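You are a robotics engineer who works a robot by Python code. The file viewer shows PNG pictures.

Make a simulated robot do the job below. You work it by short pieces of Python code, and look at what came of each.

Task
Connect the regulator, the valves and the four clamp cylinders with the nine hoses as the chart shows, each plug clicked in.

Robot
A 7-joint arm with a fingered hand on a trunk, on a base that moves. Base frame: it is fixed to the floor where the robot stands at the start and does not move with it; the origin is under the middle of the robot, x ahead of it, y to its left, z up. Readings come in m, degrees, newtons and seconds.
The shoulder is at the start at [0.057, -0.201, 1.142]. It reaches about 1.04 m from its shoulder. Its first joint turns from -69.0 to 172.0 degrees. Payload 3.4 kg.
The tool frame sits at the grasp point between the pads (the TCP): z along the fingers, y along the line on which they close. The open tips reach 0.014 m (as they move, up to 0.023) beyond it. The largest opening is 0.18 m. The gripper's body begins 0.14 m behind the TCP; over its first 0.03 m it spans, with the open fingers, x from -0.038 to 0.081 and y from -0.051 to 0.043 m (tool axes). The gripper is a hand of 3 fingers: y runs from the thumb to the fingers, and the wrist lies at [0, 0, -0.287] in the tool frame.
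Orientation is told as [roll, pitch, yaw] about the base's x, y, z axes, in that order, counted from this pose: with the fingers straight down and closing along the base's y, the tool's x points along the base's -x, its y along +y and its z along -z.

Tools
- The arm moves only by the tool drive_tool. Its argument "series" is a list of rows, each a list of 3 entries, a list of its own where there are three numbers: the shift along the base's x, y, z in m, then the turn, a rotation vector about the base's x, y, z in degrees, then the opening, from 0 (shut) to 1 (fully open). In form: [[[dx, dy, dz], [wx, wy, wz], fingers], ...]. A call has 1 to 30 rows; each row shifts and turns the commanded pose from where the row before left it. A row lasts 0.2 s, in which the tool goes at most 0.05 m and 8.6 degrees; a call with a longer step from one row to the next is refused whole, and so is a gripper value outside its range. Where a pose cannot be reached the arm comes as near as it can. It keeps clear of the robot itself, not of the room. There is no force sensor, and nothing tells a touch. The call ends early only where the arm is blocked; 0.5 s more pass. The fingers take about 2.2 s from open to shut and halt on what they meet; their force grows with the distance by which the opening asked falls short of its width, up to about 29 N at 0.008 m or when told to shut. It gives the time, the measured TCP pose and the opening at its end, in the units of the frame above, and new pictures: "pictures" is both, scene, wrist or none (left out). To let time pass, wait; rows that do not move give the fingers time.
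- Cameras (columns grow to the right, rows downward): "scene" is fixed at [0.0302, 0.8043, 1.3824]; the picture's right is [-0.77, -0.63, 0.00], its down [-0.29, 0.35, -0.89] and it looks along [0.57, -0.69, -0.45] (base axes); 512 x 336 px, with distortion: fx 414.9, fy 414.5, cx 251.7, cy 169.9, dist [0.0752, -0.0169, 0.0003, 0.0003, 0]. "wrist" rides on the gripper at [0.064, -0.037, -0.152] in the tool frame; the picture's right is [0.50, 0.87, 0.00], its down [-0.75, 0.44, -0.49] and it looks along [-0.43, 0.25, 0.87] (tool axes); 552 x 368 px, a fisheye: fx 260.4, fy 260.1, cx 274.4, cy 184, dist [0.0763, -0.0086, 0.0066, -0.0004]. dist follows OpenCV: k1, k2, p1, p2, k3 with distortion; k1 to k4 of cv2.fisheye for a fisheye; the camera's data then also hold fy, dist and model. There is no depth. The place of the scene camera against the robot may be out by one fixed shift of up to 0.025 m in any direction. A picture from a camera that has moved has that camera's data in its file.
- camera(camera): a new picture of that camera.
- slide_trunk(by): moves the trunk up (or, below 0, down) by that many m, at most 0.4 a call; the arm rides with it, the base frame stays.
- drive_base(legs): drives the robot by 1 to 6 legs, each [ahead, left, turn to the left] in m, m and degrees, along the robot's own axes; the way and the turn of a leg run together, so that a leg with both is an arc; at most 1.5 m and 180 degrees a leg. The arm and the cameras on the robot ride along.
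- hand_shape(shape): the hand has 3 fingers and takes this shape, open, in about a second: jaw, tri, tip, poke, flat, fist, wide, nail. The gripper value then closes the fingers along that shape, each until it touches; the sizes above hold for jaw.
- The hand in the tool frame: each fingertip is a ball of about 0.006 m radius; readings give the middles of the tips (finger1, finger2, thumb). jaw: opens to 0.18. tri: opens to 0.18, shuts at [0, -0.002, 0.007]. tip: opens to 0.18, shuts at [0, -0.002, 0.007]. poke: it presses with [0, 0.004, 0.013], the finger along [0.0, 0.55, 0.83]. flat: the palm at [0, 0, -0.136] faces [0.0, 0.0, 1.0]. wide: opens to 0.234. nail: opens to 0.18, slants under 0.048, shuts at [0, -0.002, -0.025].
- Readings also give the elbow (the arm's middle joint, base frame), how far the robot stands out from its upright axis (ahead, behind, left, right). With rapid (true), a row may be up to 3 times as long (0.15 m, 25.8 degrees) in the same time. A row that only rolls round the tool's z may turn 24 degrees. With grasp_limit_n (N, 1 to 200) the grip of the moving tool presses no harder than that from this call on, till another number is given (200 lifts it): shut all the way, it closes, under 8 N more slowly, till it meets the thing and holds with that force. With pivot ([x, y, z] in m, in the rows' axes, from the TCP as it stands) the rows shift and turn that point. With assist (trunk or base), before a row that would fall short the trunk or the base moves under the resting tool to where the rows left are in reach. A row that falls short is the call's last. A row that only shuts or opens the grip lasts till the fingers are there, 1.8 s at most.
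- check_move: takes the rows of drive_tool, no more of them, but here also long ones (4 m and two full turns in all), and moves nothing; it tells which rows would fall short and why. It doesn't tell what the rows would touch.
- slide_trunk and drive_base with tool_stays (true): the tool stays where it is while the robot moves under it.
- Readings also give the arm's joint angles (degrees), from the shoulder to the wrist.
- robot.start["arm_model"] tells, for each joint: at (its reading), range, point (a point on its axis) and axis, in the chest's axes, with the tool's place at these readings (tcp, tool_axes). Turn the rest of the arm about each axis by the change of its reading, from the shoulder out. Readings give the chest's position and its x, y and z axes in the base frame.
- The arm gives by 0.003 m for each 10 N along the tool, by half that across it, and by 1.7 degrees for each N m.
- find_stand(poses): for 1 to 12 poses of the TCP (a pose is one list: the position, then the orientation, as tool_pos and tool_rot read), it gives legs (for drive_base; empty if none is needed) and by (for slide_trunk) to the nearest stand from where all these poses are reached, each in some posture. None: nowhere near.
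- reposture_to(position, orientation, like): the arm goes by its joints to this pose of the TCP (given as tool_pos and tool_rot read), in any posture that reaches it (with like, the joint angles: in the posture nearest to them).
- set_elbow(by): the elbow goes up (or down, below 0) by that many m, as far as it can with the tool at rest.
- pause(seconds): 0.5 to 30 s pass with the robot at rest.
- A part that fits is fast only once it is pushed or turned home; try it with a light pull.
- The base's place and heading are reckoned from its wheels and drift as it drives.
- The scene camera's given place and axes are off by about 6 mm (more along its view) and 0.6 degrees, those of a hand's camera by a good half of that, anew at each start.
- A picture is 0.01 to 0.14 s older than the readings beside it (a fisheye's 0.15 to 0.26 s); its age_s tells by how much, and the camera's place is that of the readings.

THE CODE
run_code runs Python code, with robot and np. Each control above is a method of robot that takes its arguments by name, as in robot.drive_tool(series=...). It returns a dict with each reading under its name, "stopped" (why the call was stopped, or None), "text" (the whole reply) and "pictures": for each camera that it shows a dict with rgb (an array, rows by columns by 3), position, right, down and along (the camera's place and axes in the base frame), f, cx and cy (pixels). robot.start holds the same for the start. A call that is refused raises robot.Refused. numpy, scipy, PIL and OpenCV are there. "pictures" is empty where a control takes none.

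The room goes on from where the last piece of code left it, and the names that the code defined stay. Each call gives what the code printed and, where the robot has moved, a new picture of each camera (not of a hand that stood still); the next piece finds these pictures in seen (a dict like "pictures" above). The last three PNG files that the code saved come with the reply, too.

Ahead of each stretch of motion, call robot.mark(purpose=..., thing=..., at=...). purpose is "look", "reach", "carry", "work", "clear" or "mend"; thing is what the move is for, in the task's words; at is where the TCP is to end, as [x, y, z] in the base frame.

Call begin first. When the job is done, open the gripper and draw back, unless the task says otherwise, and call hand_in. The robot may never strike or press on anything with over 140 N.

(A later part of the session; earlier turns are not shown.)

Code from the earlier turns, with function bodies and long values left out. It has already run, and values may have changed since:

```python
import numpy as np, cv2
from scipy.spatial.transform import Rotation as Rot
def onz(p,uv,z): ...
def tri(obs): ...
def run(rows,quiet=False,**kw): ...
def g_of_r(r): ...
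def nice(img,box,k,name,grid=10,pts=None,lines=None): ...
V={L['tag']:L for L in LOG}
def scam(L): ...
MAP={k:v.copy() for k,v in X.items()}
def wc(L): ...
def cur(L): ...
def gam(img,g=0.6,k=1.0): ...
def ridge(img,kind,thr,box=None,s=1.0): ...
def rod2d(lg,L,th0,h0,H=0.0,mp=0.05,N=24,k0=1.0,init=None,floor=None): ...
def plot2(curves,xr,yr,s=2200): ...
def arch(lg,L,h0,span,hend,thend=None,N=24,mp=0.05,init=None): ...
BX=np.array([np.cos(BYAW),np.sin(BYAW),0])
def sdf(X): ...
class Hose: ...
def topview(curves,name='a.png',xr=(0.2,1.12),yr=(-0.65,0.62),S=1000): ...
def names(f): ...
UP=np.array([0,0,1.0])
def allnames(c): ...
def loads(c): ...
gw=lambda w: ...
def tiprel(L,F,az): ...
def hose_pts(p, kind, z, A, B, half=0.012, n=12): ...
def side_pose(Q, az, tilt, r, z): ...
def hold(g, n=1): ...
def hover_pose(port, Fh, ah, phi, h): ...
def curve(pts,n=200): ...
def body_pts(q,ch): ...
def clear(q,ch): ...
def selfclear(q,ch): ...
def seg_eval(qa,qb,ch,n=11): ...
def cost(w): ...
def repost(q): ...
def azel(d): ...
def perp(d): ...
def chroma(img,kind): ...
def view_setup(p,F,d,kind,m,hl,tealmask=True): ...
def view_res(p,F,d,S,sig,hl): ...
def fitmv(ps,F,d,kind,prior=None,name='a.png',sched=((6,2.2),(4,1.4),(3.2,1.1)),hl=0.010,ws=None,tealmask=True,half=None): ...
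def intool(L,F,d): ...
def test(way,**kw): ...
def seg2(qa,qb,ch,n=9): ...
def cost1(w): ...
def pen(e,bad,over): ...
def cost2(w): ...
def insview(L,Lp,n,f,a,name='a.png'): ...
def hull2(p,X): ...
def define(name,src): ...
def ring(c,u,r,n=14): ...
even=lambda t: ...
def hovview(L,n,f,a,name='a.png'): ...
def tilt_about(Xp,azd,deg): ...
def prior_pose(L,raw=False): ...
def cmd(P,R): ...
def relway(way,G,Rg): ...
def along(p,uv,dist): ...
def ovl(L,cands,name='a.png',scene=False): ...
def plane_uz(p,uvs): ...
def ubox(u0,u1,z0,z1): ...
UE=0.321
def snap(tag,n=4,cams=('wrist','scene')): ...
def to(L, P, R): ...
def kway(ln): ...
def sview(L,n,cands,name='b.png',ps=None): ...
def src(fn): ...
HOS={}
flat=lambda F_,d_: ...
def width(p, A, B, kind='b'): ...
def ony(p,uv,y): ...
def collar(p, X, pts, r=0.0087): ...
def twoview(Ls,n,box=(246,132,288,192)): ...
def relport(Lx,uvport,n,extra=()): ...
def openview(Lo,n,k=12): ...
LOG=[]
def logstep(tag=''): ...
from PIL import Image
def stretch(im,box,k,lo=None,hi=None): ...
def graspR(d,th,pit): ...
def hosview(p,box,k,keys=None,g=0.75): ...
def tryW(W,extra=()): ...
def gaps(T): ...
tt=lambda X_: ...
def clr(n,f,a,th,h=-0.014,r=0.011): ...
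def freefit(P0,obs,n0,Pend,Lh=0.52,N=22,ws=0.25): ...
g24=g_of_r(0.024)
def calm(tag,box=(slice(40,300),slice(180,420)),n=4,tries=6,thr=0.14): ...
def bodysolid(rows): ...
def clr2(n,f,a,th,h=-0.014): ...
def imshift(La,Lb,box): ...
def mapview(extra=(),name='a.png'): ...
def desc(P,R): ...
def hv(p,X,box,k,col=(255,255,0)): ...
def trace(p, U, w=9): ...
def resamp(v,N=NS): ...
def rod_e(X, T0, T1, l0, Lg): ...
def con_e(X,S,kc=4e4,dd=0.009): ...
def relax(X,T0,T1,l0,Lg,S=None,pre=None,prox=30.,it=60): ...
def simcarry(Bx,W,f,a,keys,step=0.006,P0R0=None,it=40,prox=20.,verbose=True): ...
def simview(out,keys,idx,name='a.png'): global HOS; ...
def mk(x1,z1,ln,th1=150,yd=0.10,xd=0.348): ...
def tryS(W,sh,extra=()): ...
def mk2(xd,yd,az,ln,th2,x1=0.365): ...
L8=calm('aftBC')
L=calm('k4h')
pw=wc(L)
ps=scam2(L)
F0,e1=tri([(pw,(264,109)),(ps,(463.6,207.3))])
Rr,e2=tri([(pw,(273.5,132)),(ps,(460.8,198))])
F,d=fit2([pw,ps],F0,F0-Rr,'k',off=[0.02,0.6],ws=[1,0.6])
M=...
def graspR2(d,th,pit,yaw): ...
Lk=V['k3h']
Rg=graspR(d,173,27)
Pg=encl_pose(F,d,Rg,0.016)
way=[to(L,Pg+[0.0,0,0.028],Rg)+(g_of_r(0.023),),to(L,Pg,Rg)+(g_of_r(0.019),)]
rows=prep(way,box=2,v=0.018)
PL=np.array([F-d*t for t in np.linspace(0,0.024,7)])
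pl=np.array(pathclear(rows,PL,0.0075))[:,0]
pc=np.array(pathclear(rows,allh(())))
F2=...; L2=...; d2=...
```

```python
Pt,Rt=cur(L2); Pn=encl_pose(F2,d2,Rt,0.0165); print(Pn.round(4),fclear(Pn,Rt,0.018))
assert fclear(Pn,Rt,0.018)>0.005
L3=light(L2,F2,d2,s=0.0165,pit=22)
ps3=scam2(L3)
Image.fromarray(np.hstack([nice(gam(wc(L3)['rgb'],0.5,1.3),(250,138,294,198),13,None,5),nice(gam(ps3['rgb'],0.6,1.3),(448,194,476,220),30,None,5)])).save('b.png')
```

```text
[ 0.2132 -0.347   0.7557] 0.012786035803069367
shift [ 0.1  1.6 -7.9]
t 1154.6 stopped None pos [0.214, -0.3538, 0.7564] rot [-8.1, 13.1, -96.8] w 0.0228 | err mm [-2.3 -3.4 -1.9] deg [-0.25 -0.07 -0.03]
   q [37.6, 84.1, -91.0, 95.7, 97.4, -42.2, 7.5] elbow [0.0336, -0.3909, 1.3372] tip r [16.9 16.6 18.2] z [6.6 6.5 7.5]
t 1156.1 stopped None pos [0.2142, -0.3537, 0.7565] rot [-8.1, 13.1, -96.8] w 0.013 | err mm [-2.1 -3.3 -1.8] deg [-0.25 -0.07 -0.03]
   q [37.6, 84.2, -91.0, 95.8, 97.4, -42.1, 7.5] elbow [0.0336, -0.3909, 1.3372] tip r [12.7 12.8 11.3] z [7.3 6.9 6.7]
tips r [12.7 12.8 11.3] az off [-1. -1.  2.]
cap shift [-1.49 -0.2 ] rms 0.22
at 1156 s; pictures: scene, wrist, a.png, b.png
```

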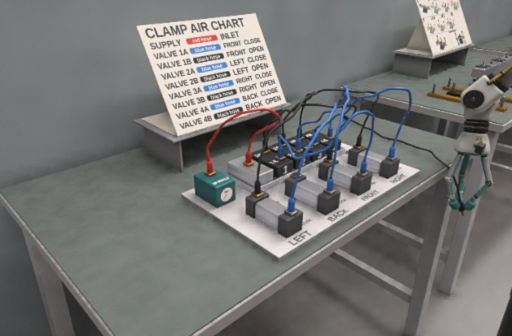

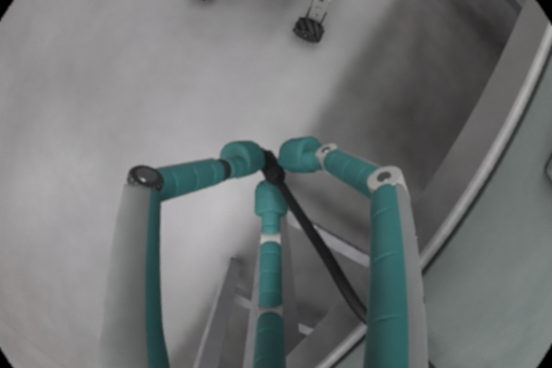

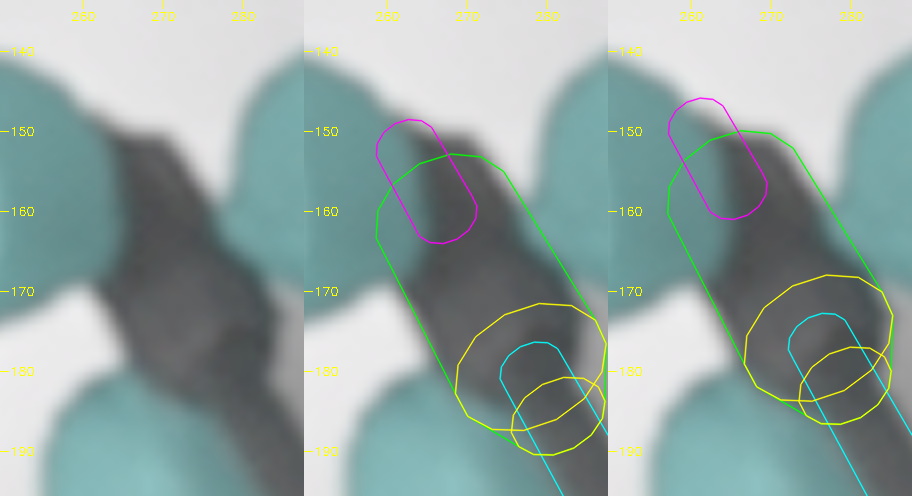

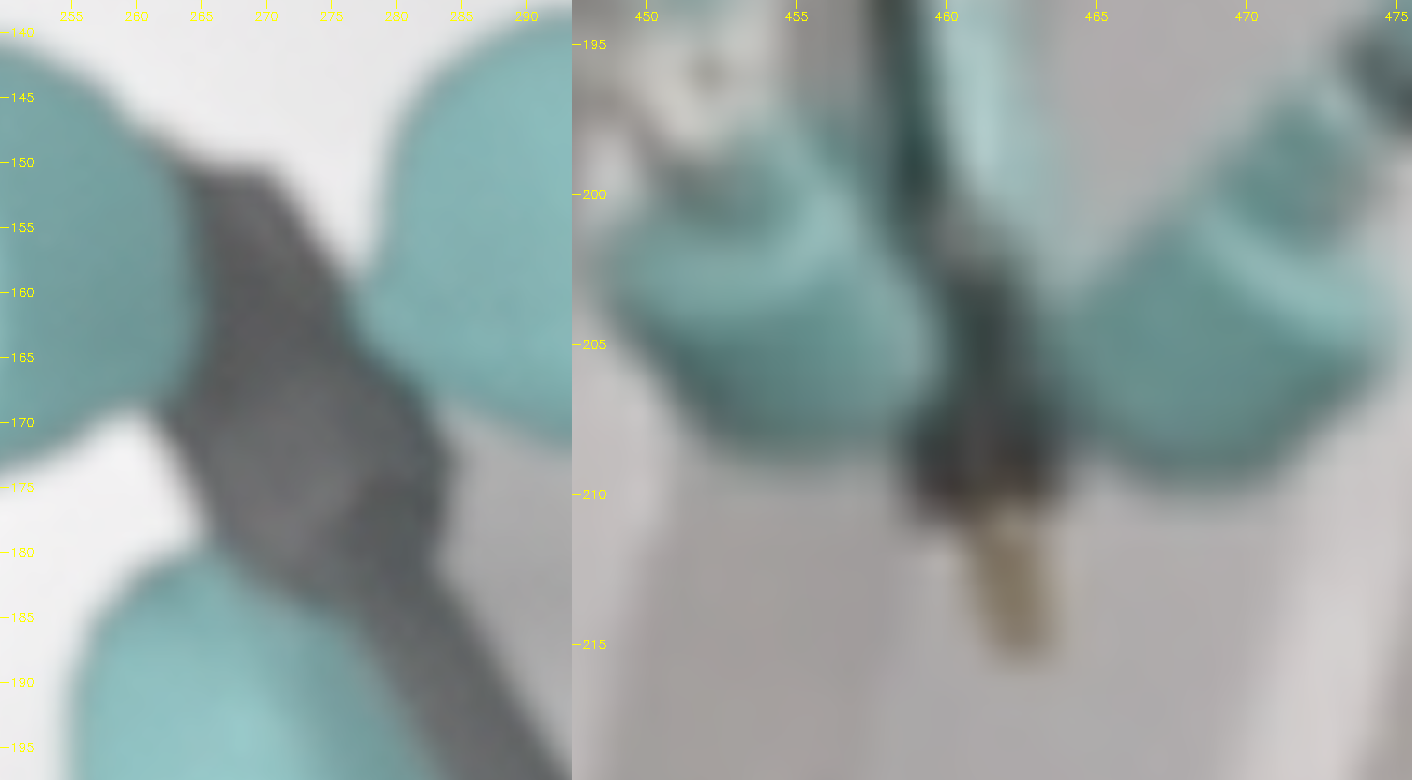

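```python
f,a=edgefit(L3,[(261.3,170),(264,175),(267.5,181),(284.3,173),(282.5,168),(283.5,178),(267,150.2),(270.5,151.3),(274,156)],end=(277.6,180),tip=(260,146.8),stip=(462.7,215.6),ps=ps3,x0=(16,20,0))
print([(f-t)@a*1e3 for t in L3['tips']]); HOS.pop('B',None); L3k=L3
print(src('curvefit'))
ps=scam(L3); ims=hosview(ps,(230,70,420,200),9)
Image.fromarray(ims).save('a.png')
```

```text
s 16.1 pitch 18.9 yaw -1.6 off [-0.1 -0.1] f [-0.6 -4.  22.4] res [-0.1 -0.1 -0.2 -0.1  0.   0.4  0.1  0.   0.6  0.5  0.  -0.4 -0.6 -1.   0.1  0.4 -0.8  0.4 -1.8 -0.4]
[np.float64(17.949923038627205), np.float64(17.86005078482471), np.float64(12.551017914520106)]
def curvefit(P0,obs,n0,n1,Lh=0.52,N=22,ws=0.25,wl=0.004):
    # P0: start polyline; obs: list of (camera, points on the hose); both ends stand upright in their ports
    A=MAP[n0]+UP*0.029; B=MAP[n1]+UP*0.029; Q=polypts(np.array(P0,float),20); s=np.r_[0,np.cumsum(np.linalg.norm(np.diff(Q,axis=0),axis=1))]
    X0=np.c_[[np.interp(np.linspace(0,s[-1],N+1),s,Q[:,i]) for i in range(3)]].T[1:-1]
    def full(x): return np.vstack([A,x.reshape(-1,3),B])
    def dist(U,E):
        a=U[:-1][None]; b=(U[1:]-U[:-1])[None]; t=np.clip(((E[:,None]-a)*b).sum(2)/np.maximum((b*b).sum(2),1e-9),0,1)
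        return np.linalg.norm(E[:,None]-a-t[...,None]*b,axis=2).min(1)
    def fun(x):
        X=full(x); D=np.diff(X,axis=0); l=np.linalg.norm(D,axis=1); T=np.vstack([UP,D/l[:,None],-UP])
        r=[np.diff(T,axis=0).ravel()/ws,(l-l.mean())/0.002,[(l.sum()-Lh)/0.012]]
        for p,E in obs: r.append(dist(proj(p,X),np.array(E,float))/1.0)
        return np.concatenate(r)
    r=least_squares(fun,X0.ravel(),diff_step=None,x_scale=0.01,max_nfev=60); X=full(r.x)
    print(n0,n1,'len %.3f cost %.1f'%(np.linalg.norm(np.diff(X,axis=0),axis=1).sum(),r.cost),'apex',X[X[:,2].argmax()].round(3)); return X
at 1156 s; pictures: a.png
```

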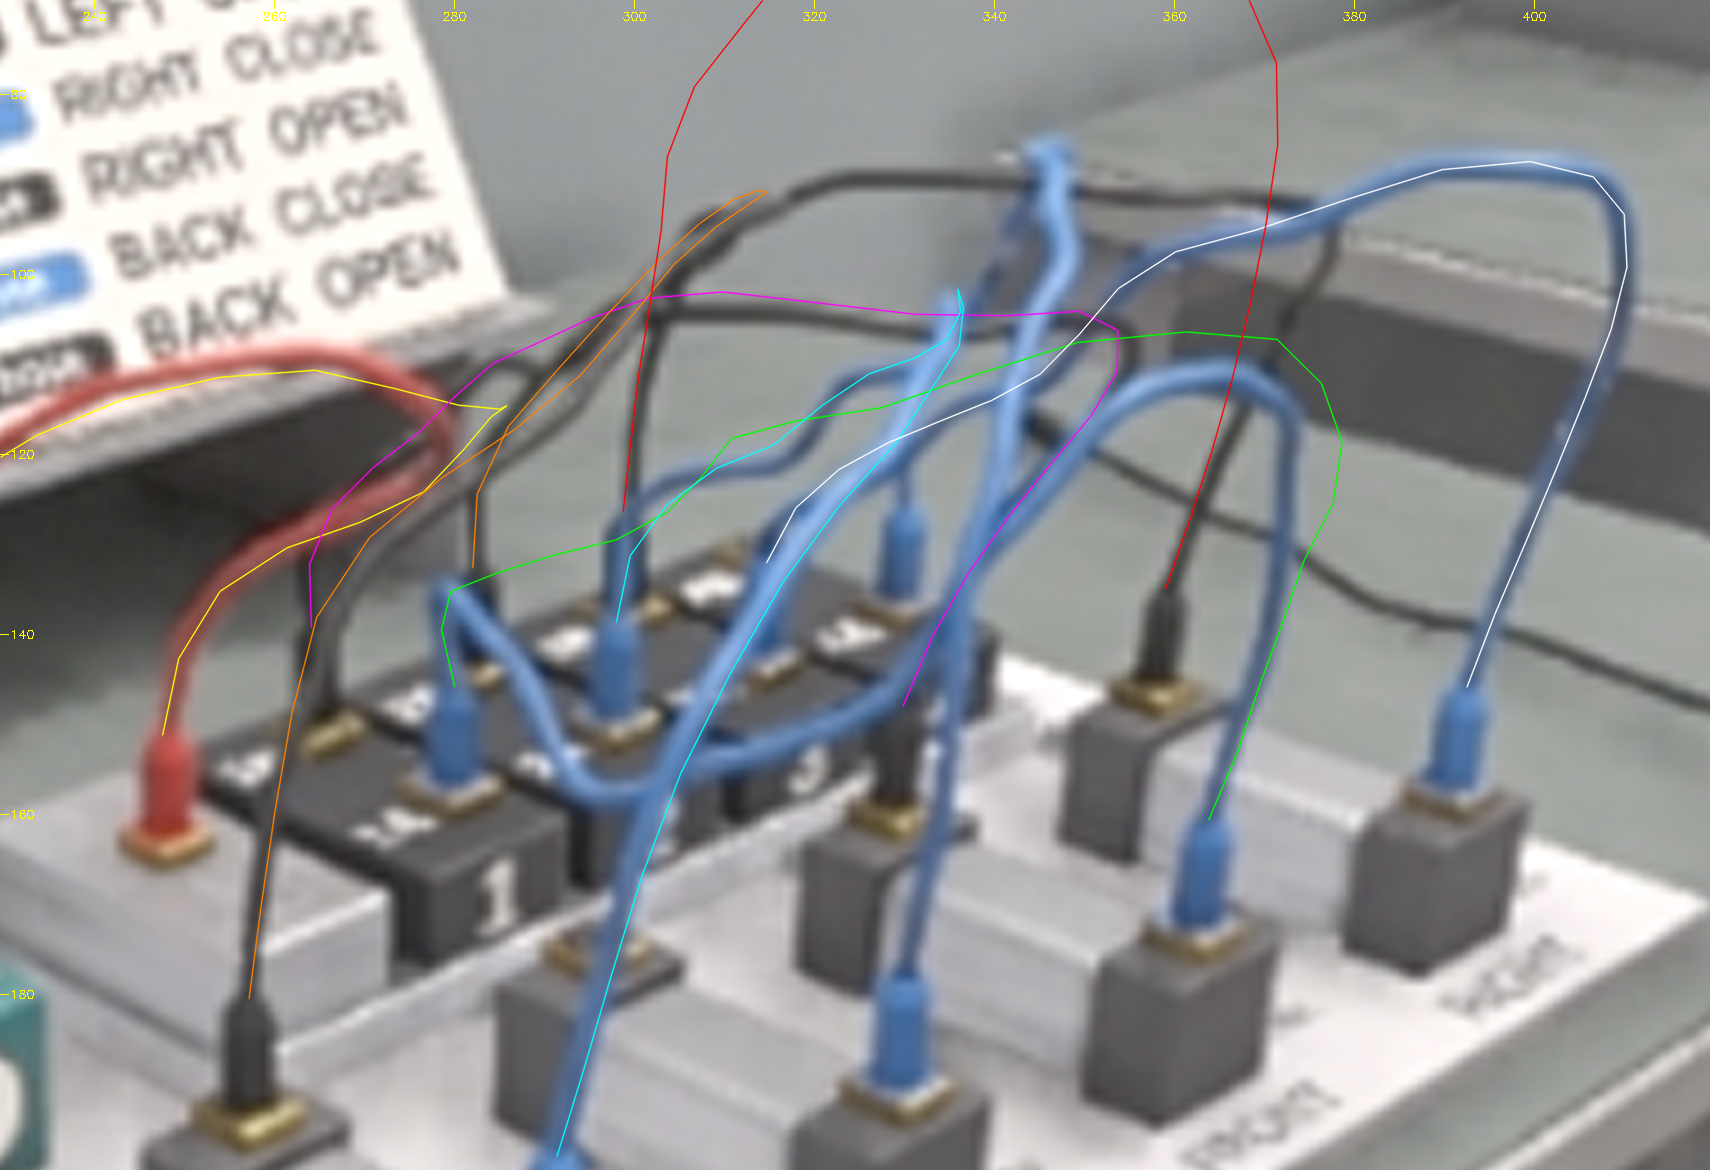

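```python
p8=wc(L8); psk=scam(L3)
sH4=[(330,122),(334,110),(338,103),(342,94),(346,87),(347,92),(348,99),(344,106),(342,114),(339,127),(336,141),(334,160),(331,175)]
sK3=[(300,122),(301,112),(303,104),(307,98),(314,94),(323,89.5),(338,90),(355,91.5),(372,92.5),(377,95),(376,100),(371,108),(365,121),(360,132)]
sH1=[(279.5,143),(279,136),(285,141),(290,151),(295,157),(301,157),(315,153),(327,148),(334,138),(342,129),(352,117),(360,111.5),(368,111.5),(373,117),(372,130),(368,146),(364.5,158)]
wH1=[(526,286),(535,295),(543,302),(539,280),(532,260),(519,239),(505,250),(490,268),(482,285),(480,310),(476,345),(472,365),(345,320),(344,345),(344,365)]
wH4=[(428,220),(440,243),(455,270),(468,298),(480,325),(487,350),(488,366)]
U0=lambda n:MAP[n]+UP*0.029
HOS['H4']=curvefit([U0('4A'),(0.565,-0.21,1.0),(0.52,-0.17,1.08),(0.46,-0.08,1.12),(0.42,0.02,1.08),(0.412,0.06,1.0),U0('BC')],[(psk,sH4),(p8,wH4)],'4A','BC')
HOS['K3']=curvefit([U0('3B'),(0.63,-0.14,1.02),(0.57,-0.10,1.09),(0.50,-0.11,1.10),(0.45,-0.16,1.08),(0.47,-0.20,1.0),U0('RO')],[(psk,sK3)],'3B','RO')
HOS['H1']=curvefit([U0('1A'),(0.59,0.0,0.98),(0.55,0.03,0.98),(0.50,0.06,0.97),(0.45,0.04,1.0),(0.40,0.0,1.07),(0.38,-0.05,1.06),U0('FC')],[(psk,sH1),(p8,wH1)],'1A','FC')
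mapview(name='a.png'); Image.fromarray(np.hstack([hosview(psk,(250,70,400,200),6,['H1','H4','K3']),hosview(p8,(322,173,552,368),4,['H1','H4','K3'])])).save('b.png')
for t_ in range(20,130,12): print(t_,clr('4B',f,a,t_),clr2('4B',f,a,t_))
```

```text
4A BC len 0.524 cost 7.3 apex [ 0.451 -0.048  1.106]
3B RO len 0.519 cost 10.2 apex [ 0.472 -0.082  1.091]
1A FC len 0.522 cost 31.7 apex [ 0.393 -0.015  1.077]
20 {'K3': (29, 'f2'), 'H4': (33, 'f2')} {}
32 {'K3': (36, 'f2'), 'H4': (26, 'f2')} {}
44 {'K3': (32, 'th'), 'H4': (20, 'f2')} {}
56 {'K3': (21, 'th'), 'H4': (15, 'f2')} {}
68 {'K3': (10, 'th'), 'H4': (13, 'f2')} {}
80 {'K2': (34, 'th'), 'K3': (-3, 'th'), 'H4': (14, 'f2')} {}
92 {'K2': (28, 'th'), 'K3': (-8, 'th'), 'H4': (19, 'f2')} {'K3': (19, 0)}
104 {'K2': (28, 'th'), 'H3': (31, 'th'), 'K3': (5, 'th'), 'H4': (26, 'f2')} {'K3': (18, 0)}
116 {'K2': (35, 'th'), 'H3': (21, 'th'), 'K3': (21, 'th'), 'H4': (34, 'f2')} {}
128 {'H3': (17, 'th'), 'K3': (37, 'th'), 'H4': (29, 'th')} {'K2': (10, 3), 'K3': (14, 3), 'H4': (19, 0)}
at 1156 s; pictures: a.png, b.png
```

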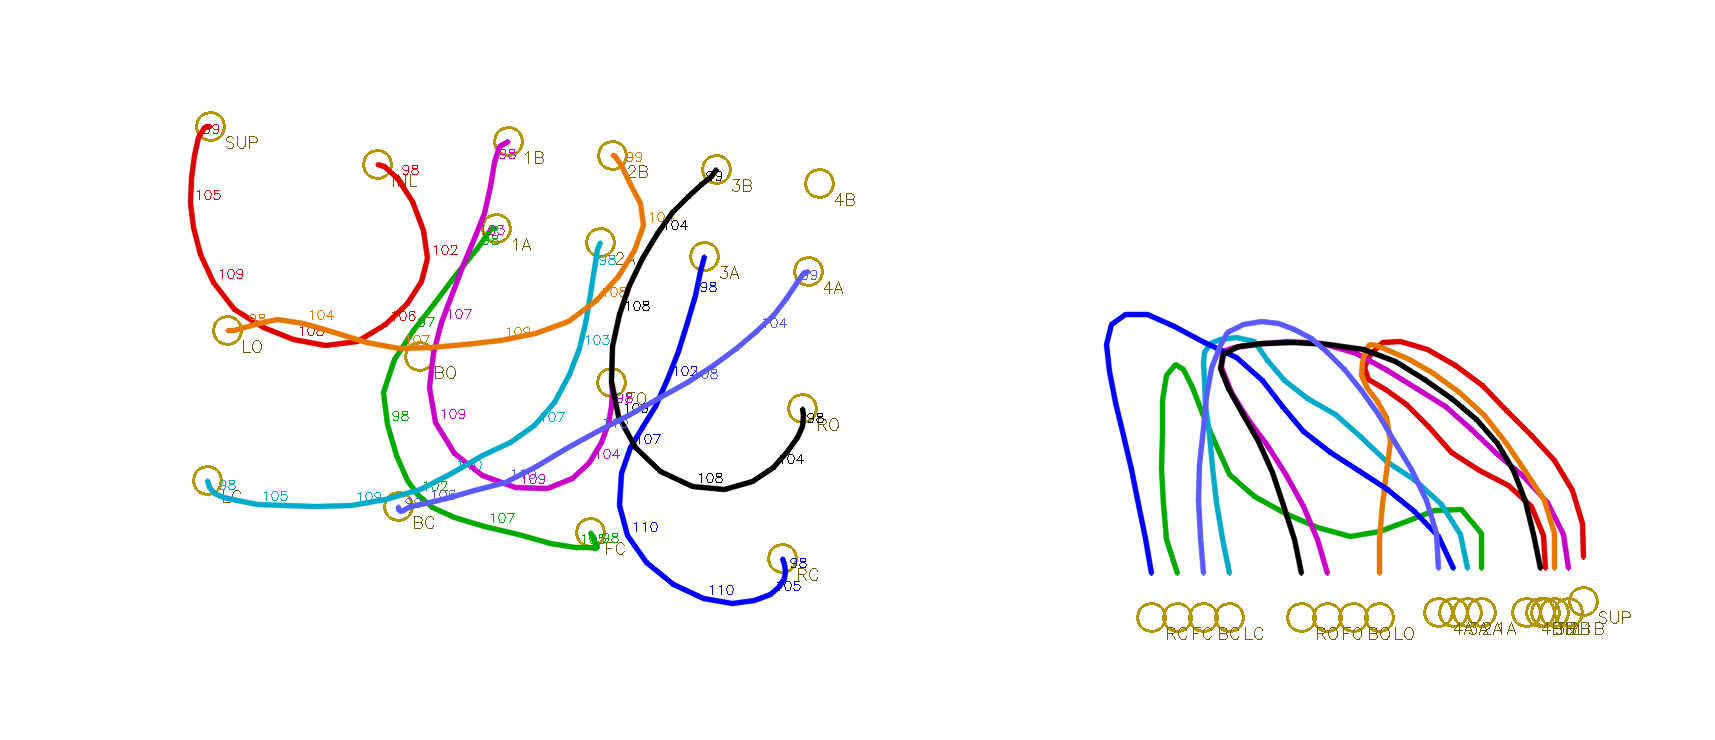

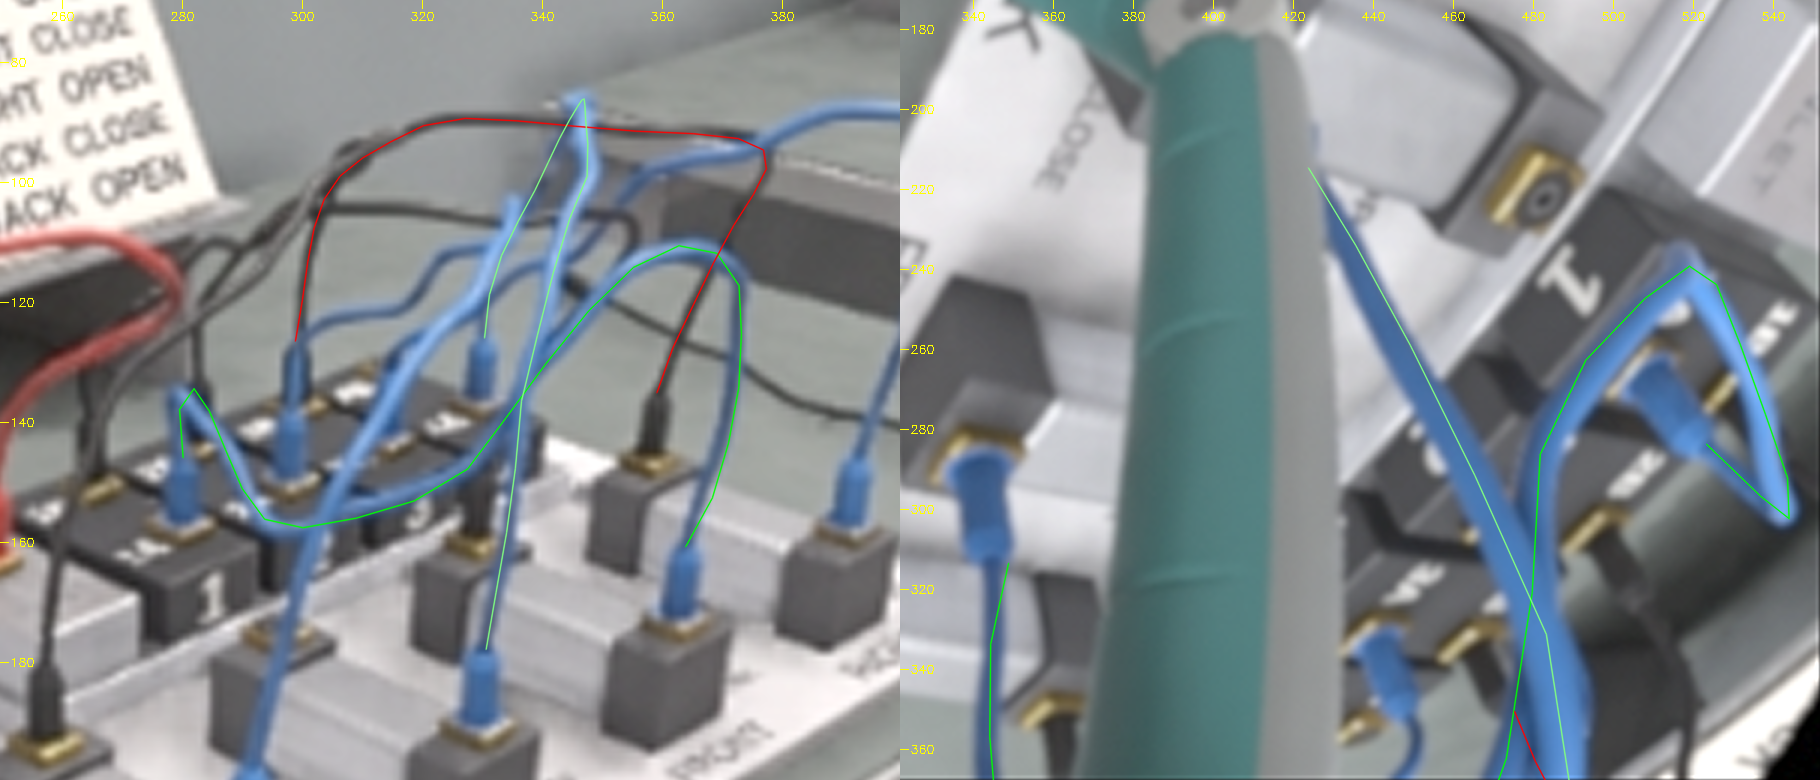

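```python
th=52; L3=L3k; Pt,Rt=cur(L3)
W=[((0.206,-0.346,0.885),thR(168,115,6)),((0.305,-0.338,1.0),thR(137)),((0.46,-0.325,1.035),insR(a,98)),((0.60,-0.268,1.005),insR(a,th+14)),hov('4B',f,a,th)]
print(tryW(W,[hov('4B',f,a,th,h=-0.024)]))
way=[cmd(np.array(P,float),R)+(g_of_r(0.011),) for P,R in W]; rows=prep(way,box=3,v=0.042); print(bodysolid(rows))
```

```text
every row is in reach fingertips at the last pose, as now bent (base frame): [[0.63, -0.234, 0.916], [0.613, -0.22, 0.916], [0.631, -0.214, 0.911]]
21 every row is in reach
fingertips at the last pose, as now bent (base frame): [[0.63, -0.234, 0.968], [0.613, -0.22, 0.968], [0.631, -0.214, 0.963]]
hose  [188 185 178 168 161 147 132 122 121 122  99  83  79  71  61  60  41  41  46  32  26  27]
solid [ 11  12  16  30  46  58  73  97 123 141 146 144 143 142 136 127 114  98  79  64  56  53]
body  [180 178 175 170 162 147 127 107  98  94  95 102 102 108 100  97  84  83  87  81  72  69]
[ 25  32  53  88 128 161 190 216 227 234 236 236 235 235 230 223 202 158 121  96  84  80]
at 1156 s; pictures: scene, wrist
```

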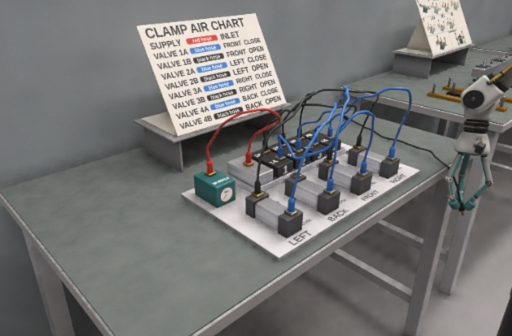

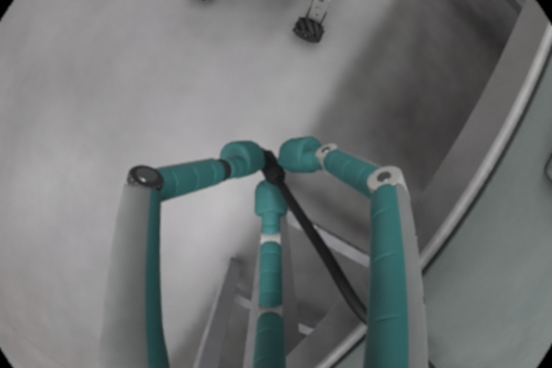

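```python
what='black hose plug to VALVE 4B'
robot.mark(purpose='carry',thing=what,at=cmd(*W[-1])[0].round(3).tolist())
run(hold(0,2),grasp_limit_n=13); print(spiral())
ok_=carry([W],what,box=3,v=0.041)
run(hold(0,1),grasp_limit_n=5); print(spiral())
L4=still('hov4B'); aloc(L4,skip=('4B',)); X=port_seen(L4,'4B'); print(X.round(4),((X-MAP['4B'])*1e3).round(1))
ovl2(L4,[(f,a)],k=12,g=0.45,gain=1.5); sview(L4,'4B',[(f,a)])
```

```text
t 1156.9 stopped None pos [0.2142, -0.3537, 0.7564] rot [-8.1, 13.1, -96.8] w 0.013 | err mm [-2.1 -3.3 -1.9] deg [-0.25 -0.07 -0.03]
   q [37.6, 84.2, -91.0, 95.7, 97.4, -42.1, 7.5] elbow [0.0336, -0.3909, 1.3372] tip r [11.5 10.9  8.7] z [7.5 6.4 5.8]
tips r [11.5 10.9  8.7] az off [2. 3. 3.]
t 1162.4 stopped None pos [0.6257, -0.2212, 0.9742] rot [18.7, 1.4, 142.5] w 0.0126 | err mm [-3.2 -2.2 -0.9] deg [ 0.27 -0.02 -0.11]
   q [68.2, 33.1, -72.1, 59.4, 61.0, -101.2, 151.2] elbow [0.307, -0.195, 1.2768] tip r [11.5 10.4  8.7] z [7.5 6.  5.8]
21 tips r [11.5 10.4  8.7] az off [ 2. -7.  3.]
t 1163.1 stopped None pos [0.6257, -0.2213, 0.9744] rot [18.7, 1.4, 142.5] w 0.0125 | err mm [-3.2 -2.3 -0.7] deg [ 0.27 -0.02 -0.11]
   q [68.3, 33.1, -72.1, 59.4, 61.0, -101.3, 151.2] elbow [0.307, -0.195, 1.2768] tip r [12.5 11.2 10. ] z [6.8 6.5 7.1]
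tips r [12.5 11.2 10. ] az off [-0. -1. -1.]
located [ 0.6256 -0.2152  0.9757] vs prior [-0.7  0.2  0.9] {'BO': 0.2}
[ 0.6255 -0.2162  0.9118] [-2.   0.4  0. ]
at 1163 s; pictures: scene, wrist, a.png, b.png
```

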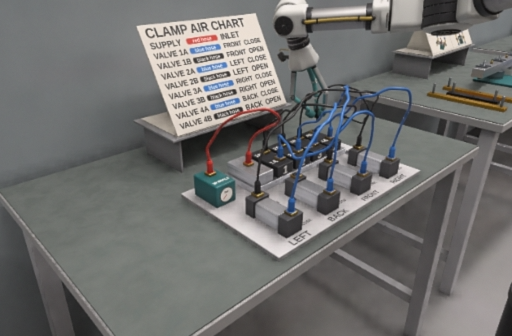

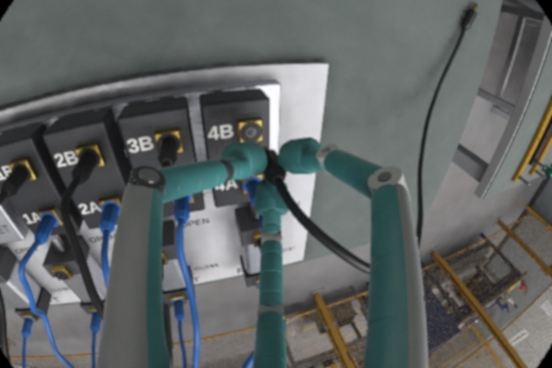

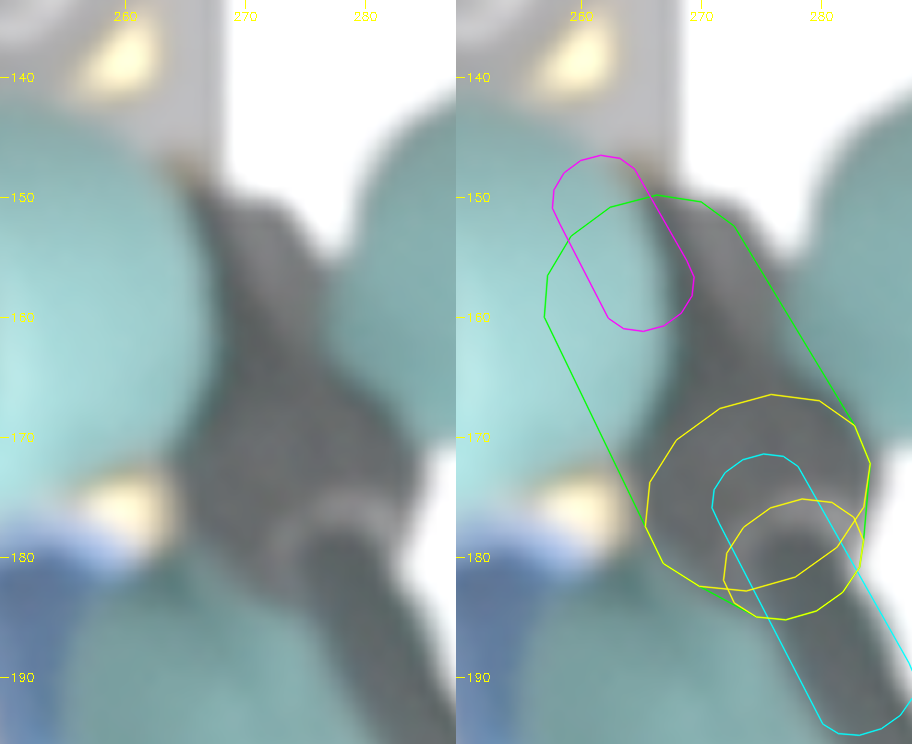

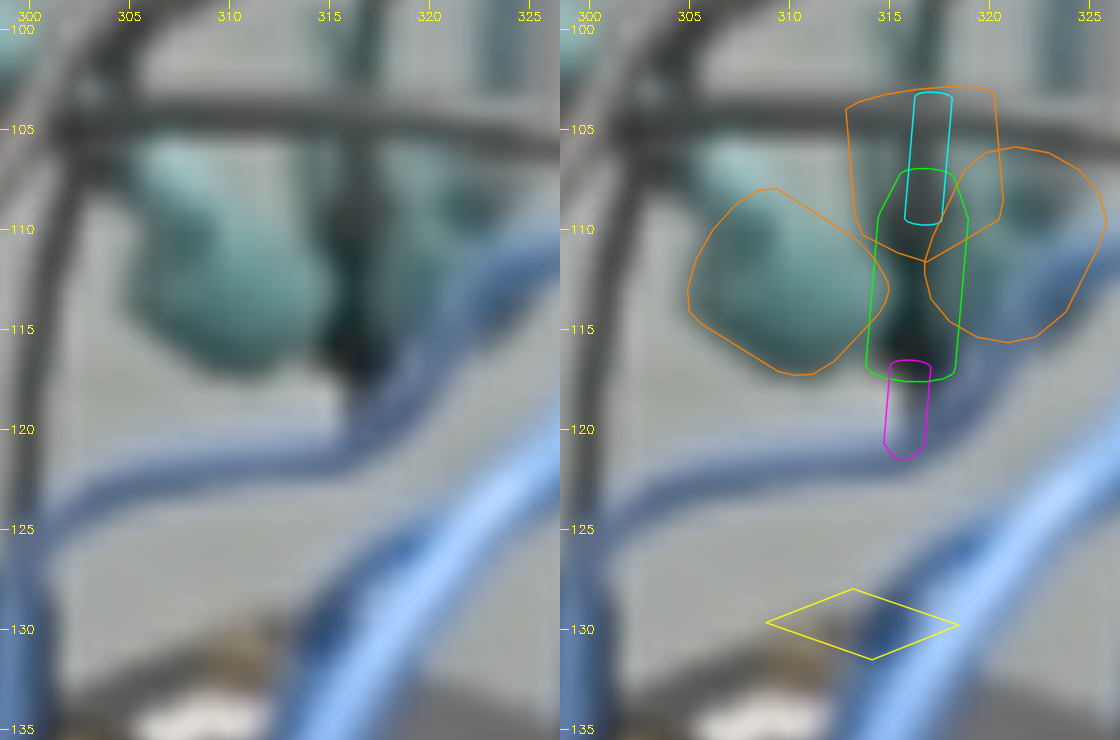

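```python
f,a=edgefit(L4,[(264.3,174),(265.5,179.5),(269,183),(285,173),(283.5,168.5),(284,177),(270,149.8),(273.5,151),(276,154.5)],end=(277.5,180),tip=(263.3,146),stip=(316.4,121.5),x0=(16,16,0),ssig=0.9)
L5=above(L4,'4B',f,a,X,'black hose plug into VALVE 4B')
```

```text
s 15.4 pitch 15.6 yaw 0.7 off [-0.2 -0.2] f [ 0.8 -2.8 21.8] res [-0.3 -0.3  0.1 -0.  -0.2 -0.   1.3  1.6  0.6  0.8  0.2 -0.3 -0.1 -0.4 -0.3  1.  -0.1  0.4 -0.4 -0.6]
t 1164.5 stopped None pos [0.627, -0.2193, 0.9516] rot [16.2, -0.9, 142.4] w 0.0126 | err mm [-3.3 -2.2 -1.5] deg [-0.02  0.44 -0.19]
   q [67.1, 32.0, -70.9, 55.3, 62.5, -98.2, 148.1] elbow [0.31, -0.19, 1.2681] tip r [13.1 12.3 10. ] z [6.5 6.3 7.1]
tips r [13.1 12.3 10. ] az off [ 4. -6. -1.]
no ports seen
above: tip rel port [1.3 0.3 4. ] lean 0.5
at 1165 s; pictures: scene, wrist, a.png, b.png
```

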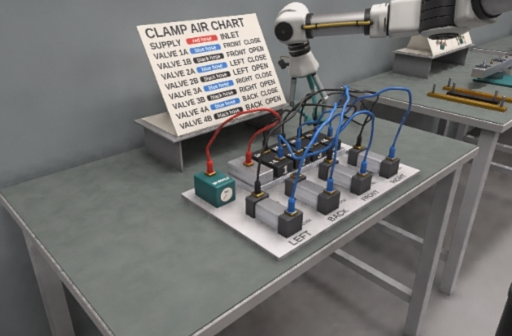

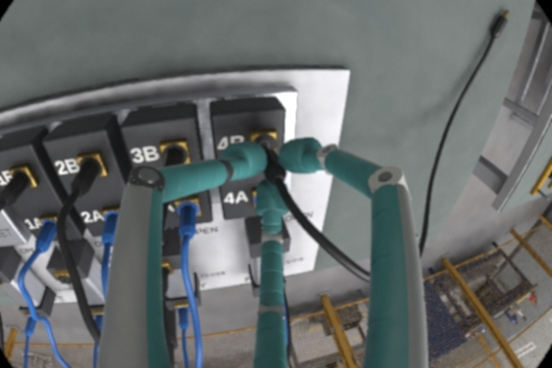

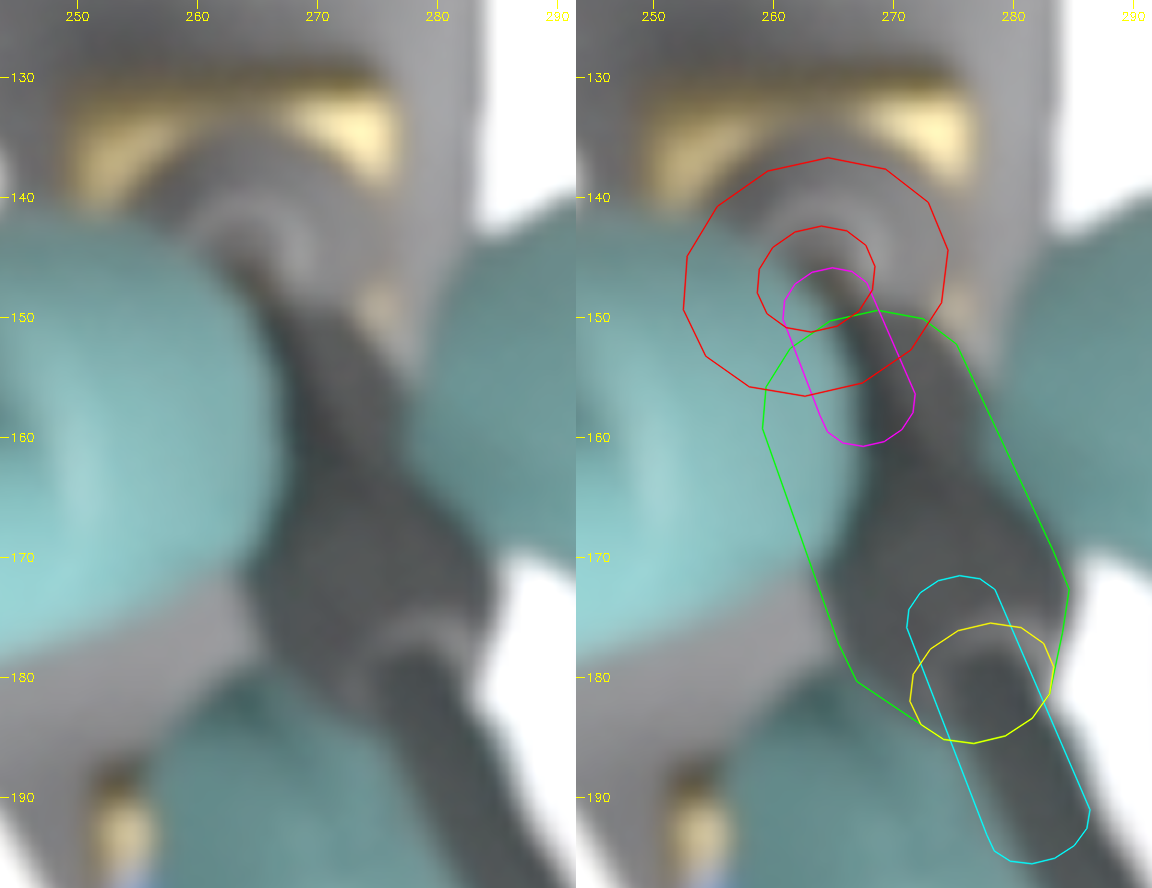

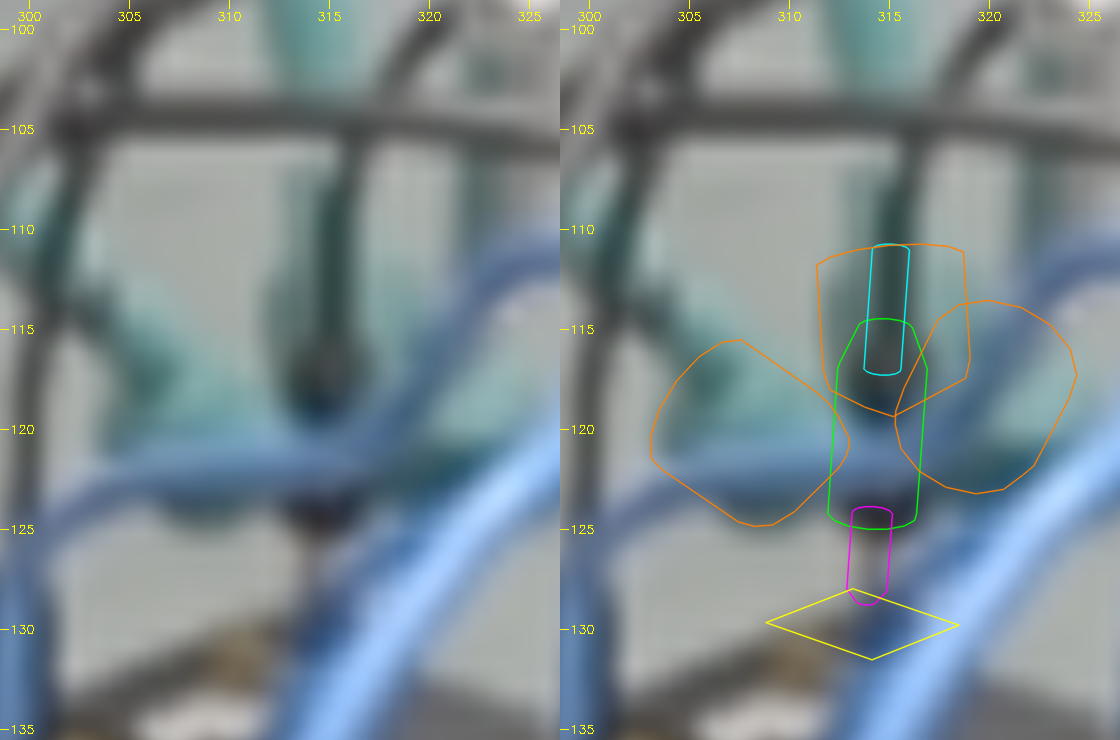

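```python
INS['X']=onz(wc(L5),(263.5,145.5),MAP['4B'][2])[0]; print(((INS['X']-X)*1e3).round(1))
L6=land(f,a)
```

```text
[ 1.2 -0.1  0. ]
t 1166.2 stopped None pos [0.6269, -0.2197, 0.9421] rot [16.2, -0.8, 142.5] w 0.0125 | err mm [-3.3 -2.2  0.5] deg [-0.08  0.37 -0.09]
   q [66.6, 31.3, -71.0, 53.6, 62.0, -97.1, 147.5] elbow [0.311, -0.1825, 1.2649] tip r [13.1 12.3 10.1] z [6.5 6.3 6.2]
tips r [13.1 12.3 10.1] az off [ 4. -6.  2.] | err change [-0.  0.  2.]
no ports seen
tip rel port [-0.5 -0.8 -4.5]
at 1166 s; pictures: scene, wrist, a.png, b.png
```

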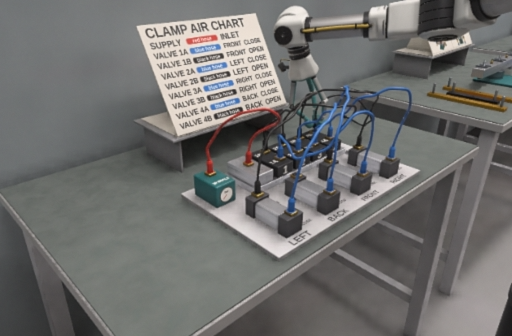

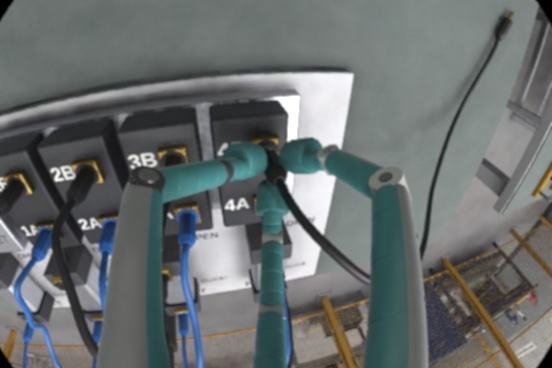

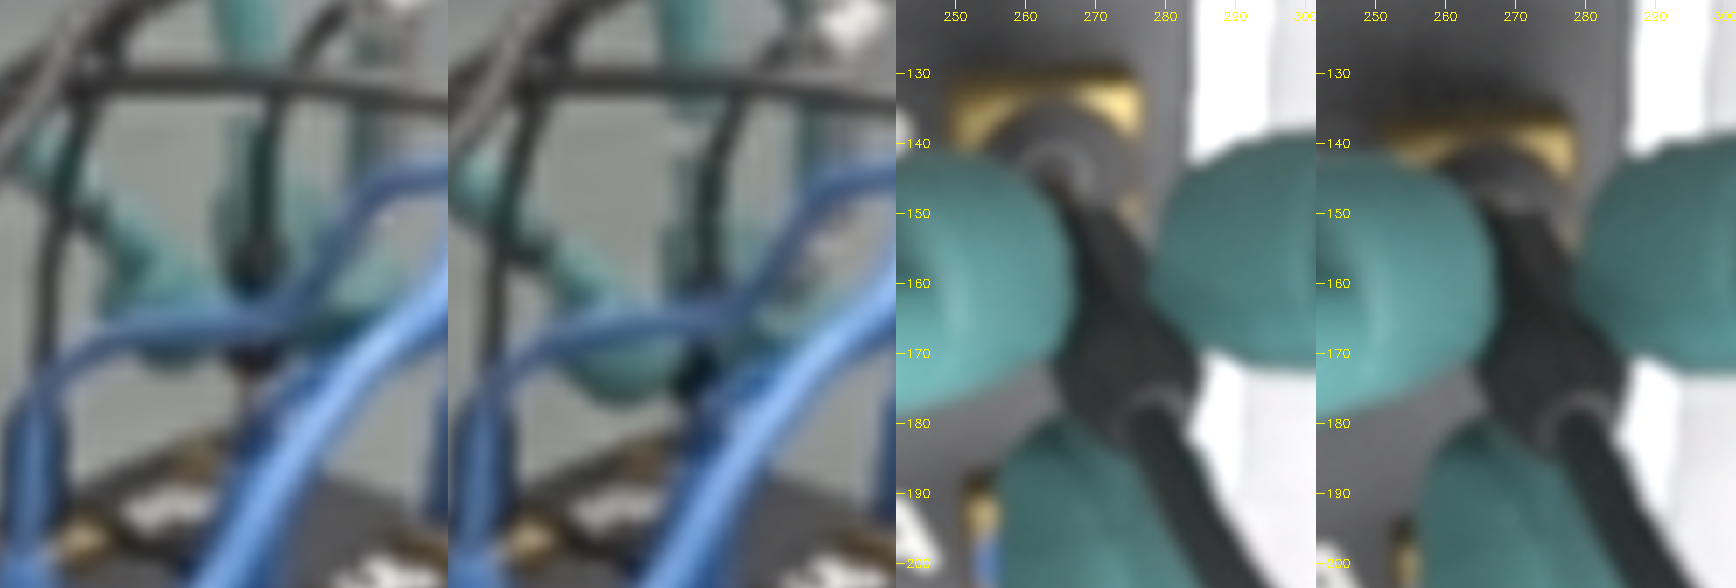

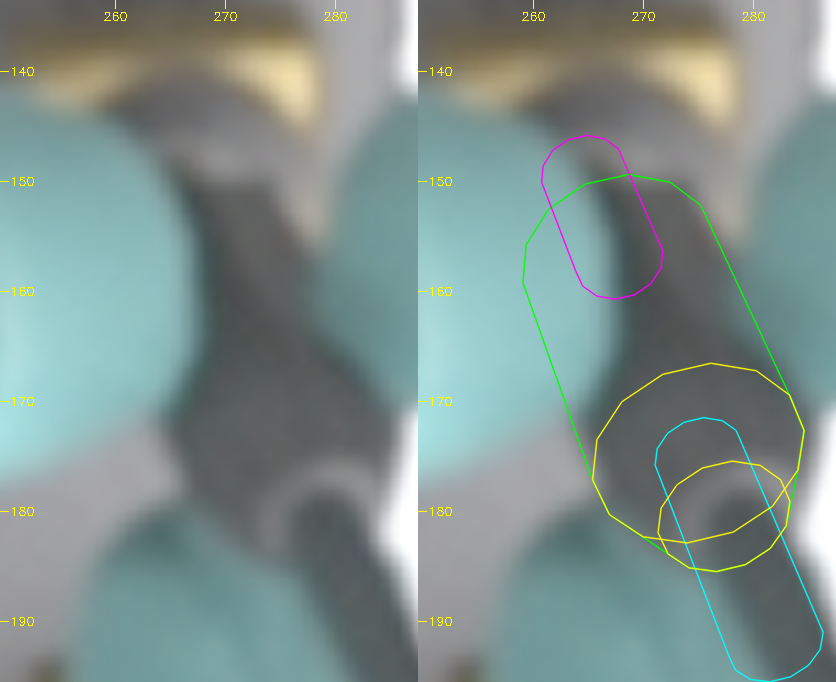

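```python
press4(extra=0.009,pull=0.0028)
```

```text
t 1168.3 stopped None pos [0.6282, -0.2191, 0.9309] rot [16.3, -0.6, 142.4] w 0.0132 | err mm [-2.  -1.6  4.8] deg [-0.28  0.27 -0.19]
   q [66.1, 29.8, -71.3, 50.7, 61.4, -95.6, 146.5] elbow [0.3131, -0.1753, 1.2636] tip r [12.3 11.3  6.6] z [5.4 4.9 5.1]
t 1169.3 stopped None pos [0.6266, -0.2191, 0.9326] rot [16.1, -0.9, 142.3] w 0.0115 | err mm [-3.6 -1.6 -2.6] deg [ 0.06  0.38 -0.29]
   q [66.0, 30.6, -70.8, 52.4, 61.5, -96.3, 147.0] elbow [0.3099, -0.1774, 1.2581] tip r [12.9 10.5  9.5] z [6.5 6.7 6.4]
no ports seen
no ports seen
tips r [12.3 11.3  6.6] az off [  9. -12.   1.] | pressed by [1.3 0.6 6.3] tip [  1.   -0.3 -15.8]
tips r [12.9 10.5  9.5] az off [ 3. -4. -3.] | pulled by [-0.3  0.6 -1.1] hand rose 1.7 of 9.1 tip [  0.2  -0.6 -14.2]
no ports seen
no ports seen
at 1169 s; pictures: scene, wrist, a.png, b.png
```

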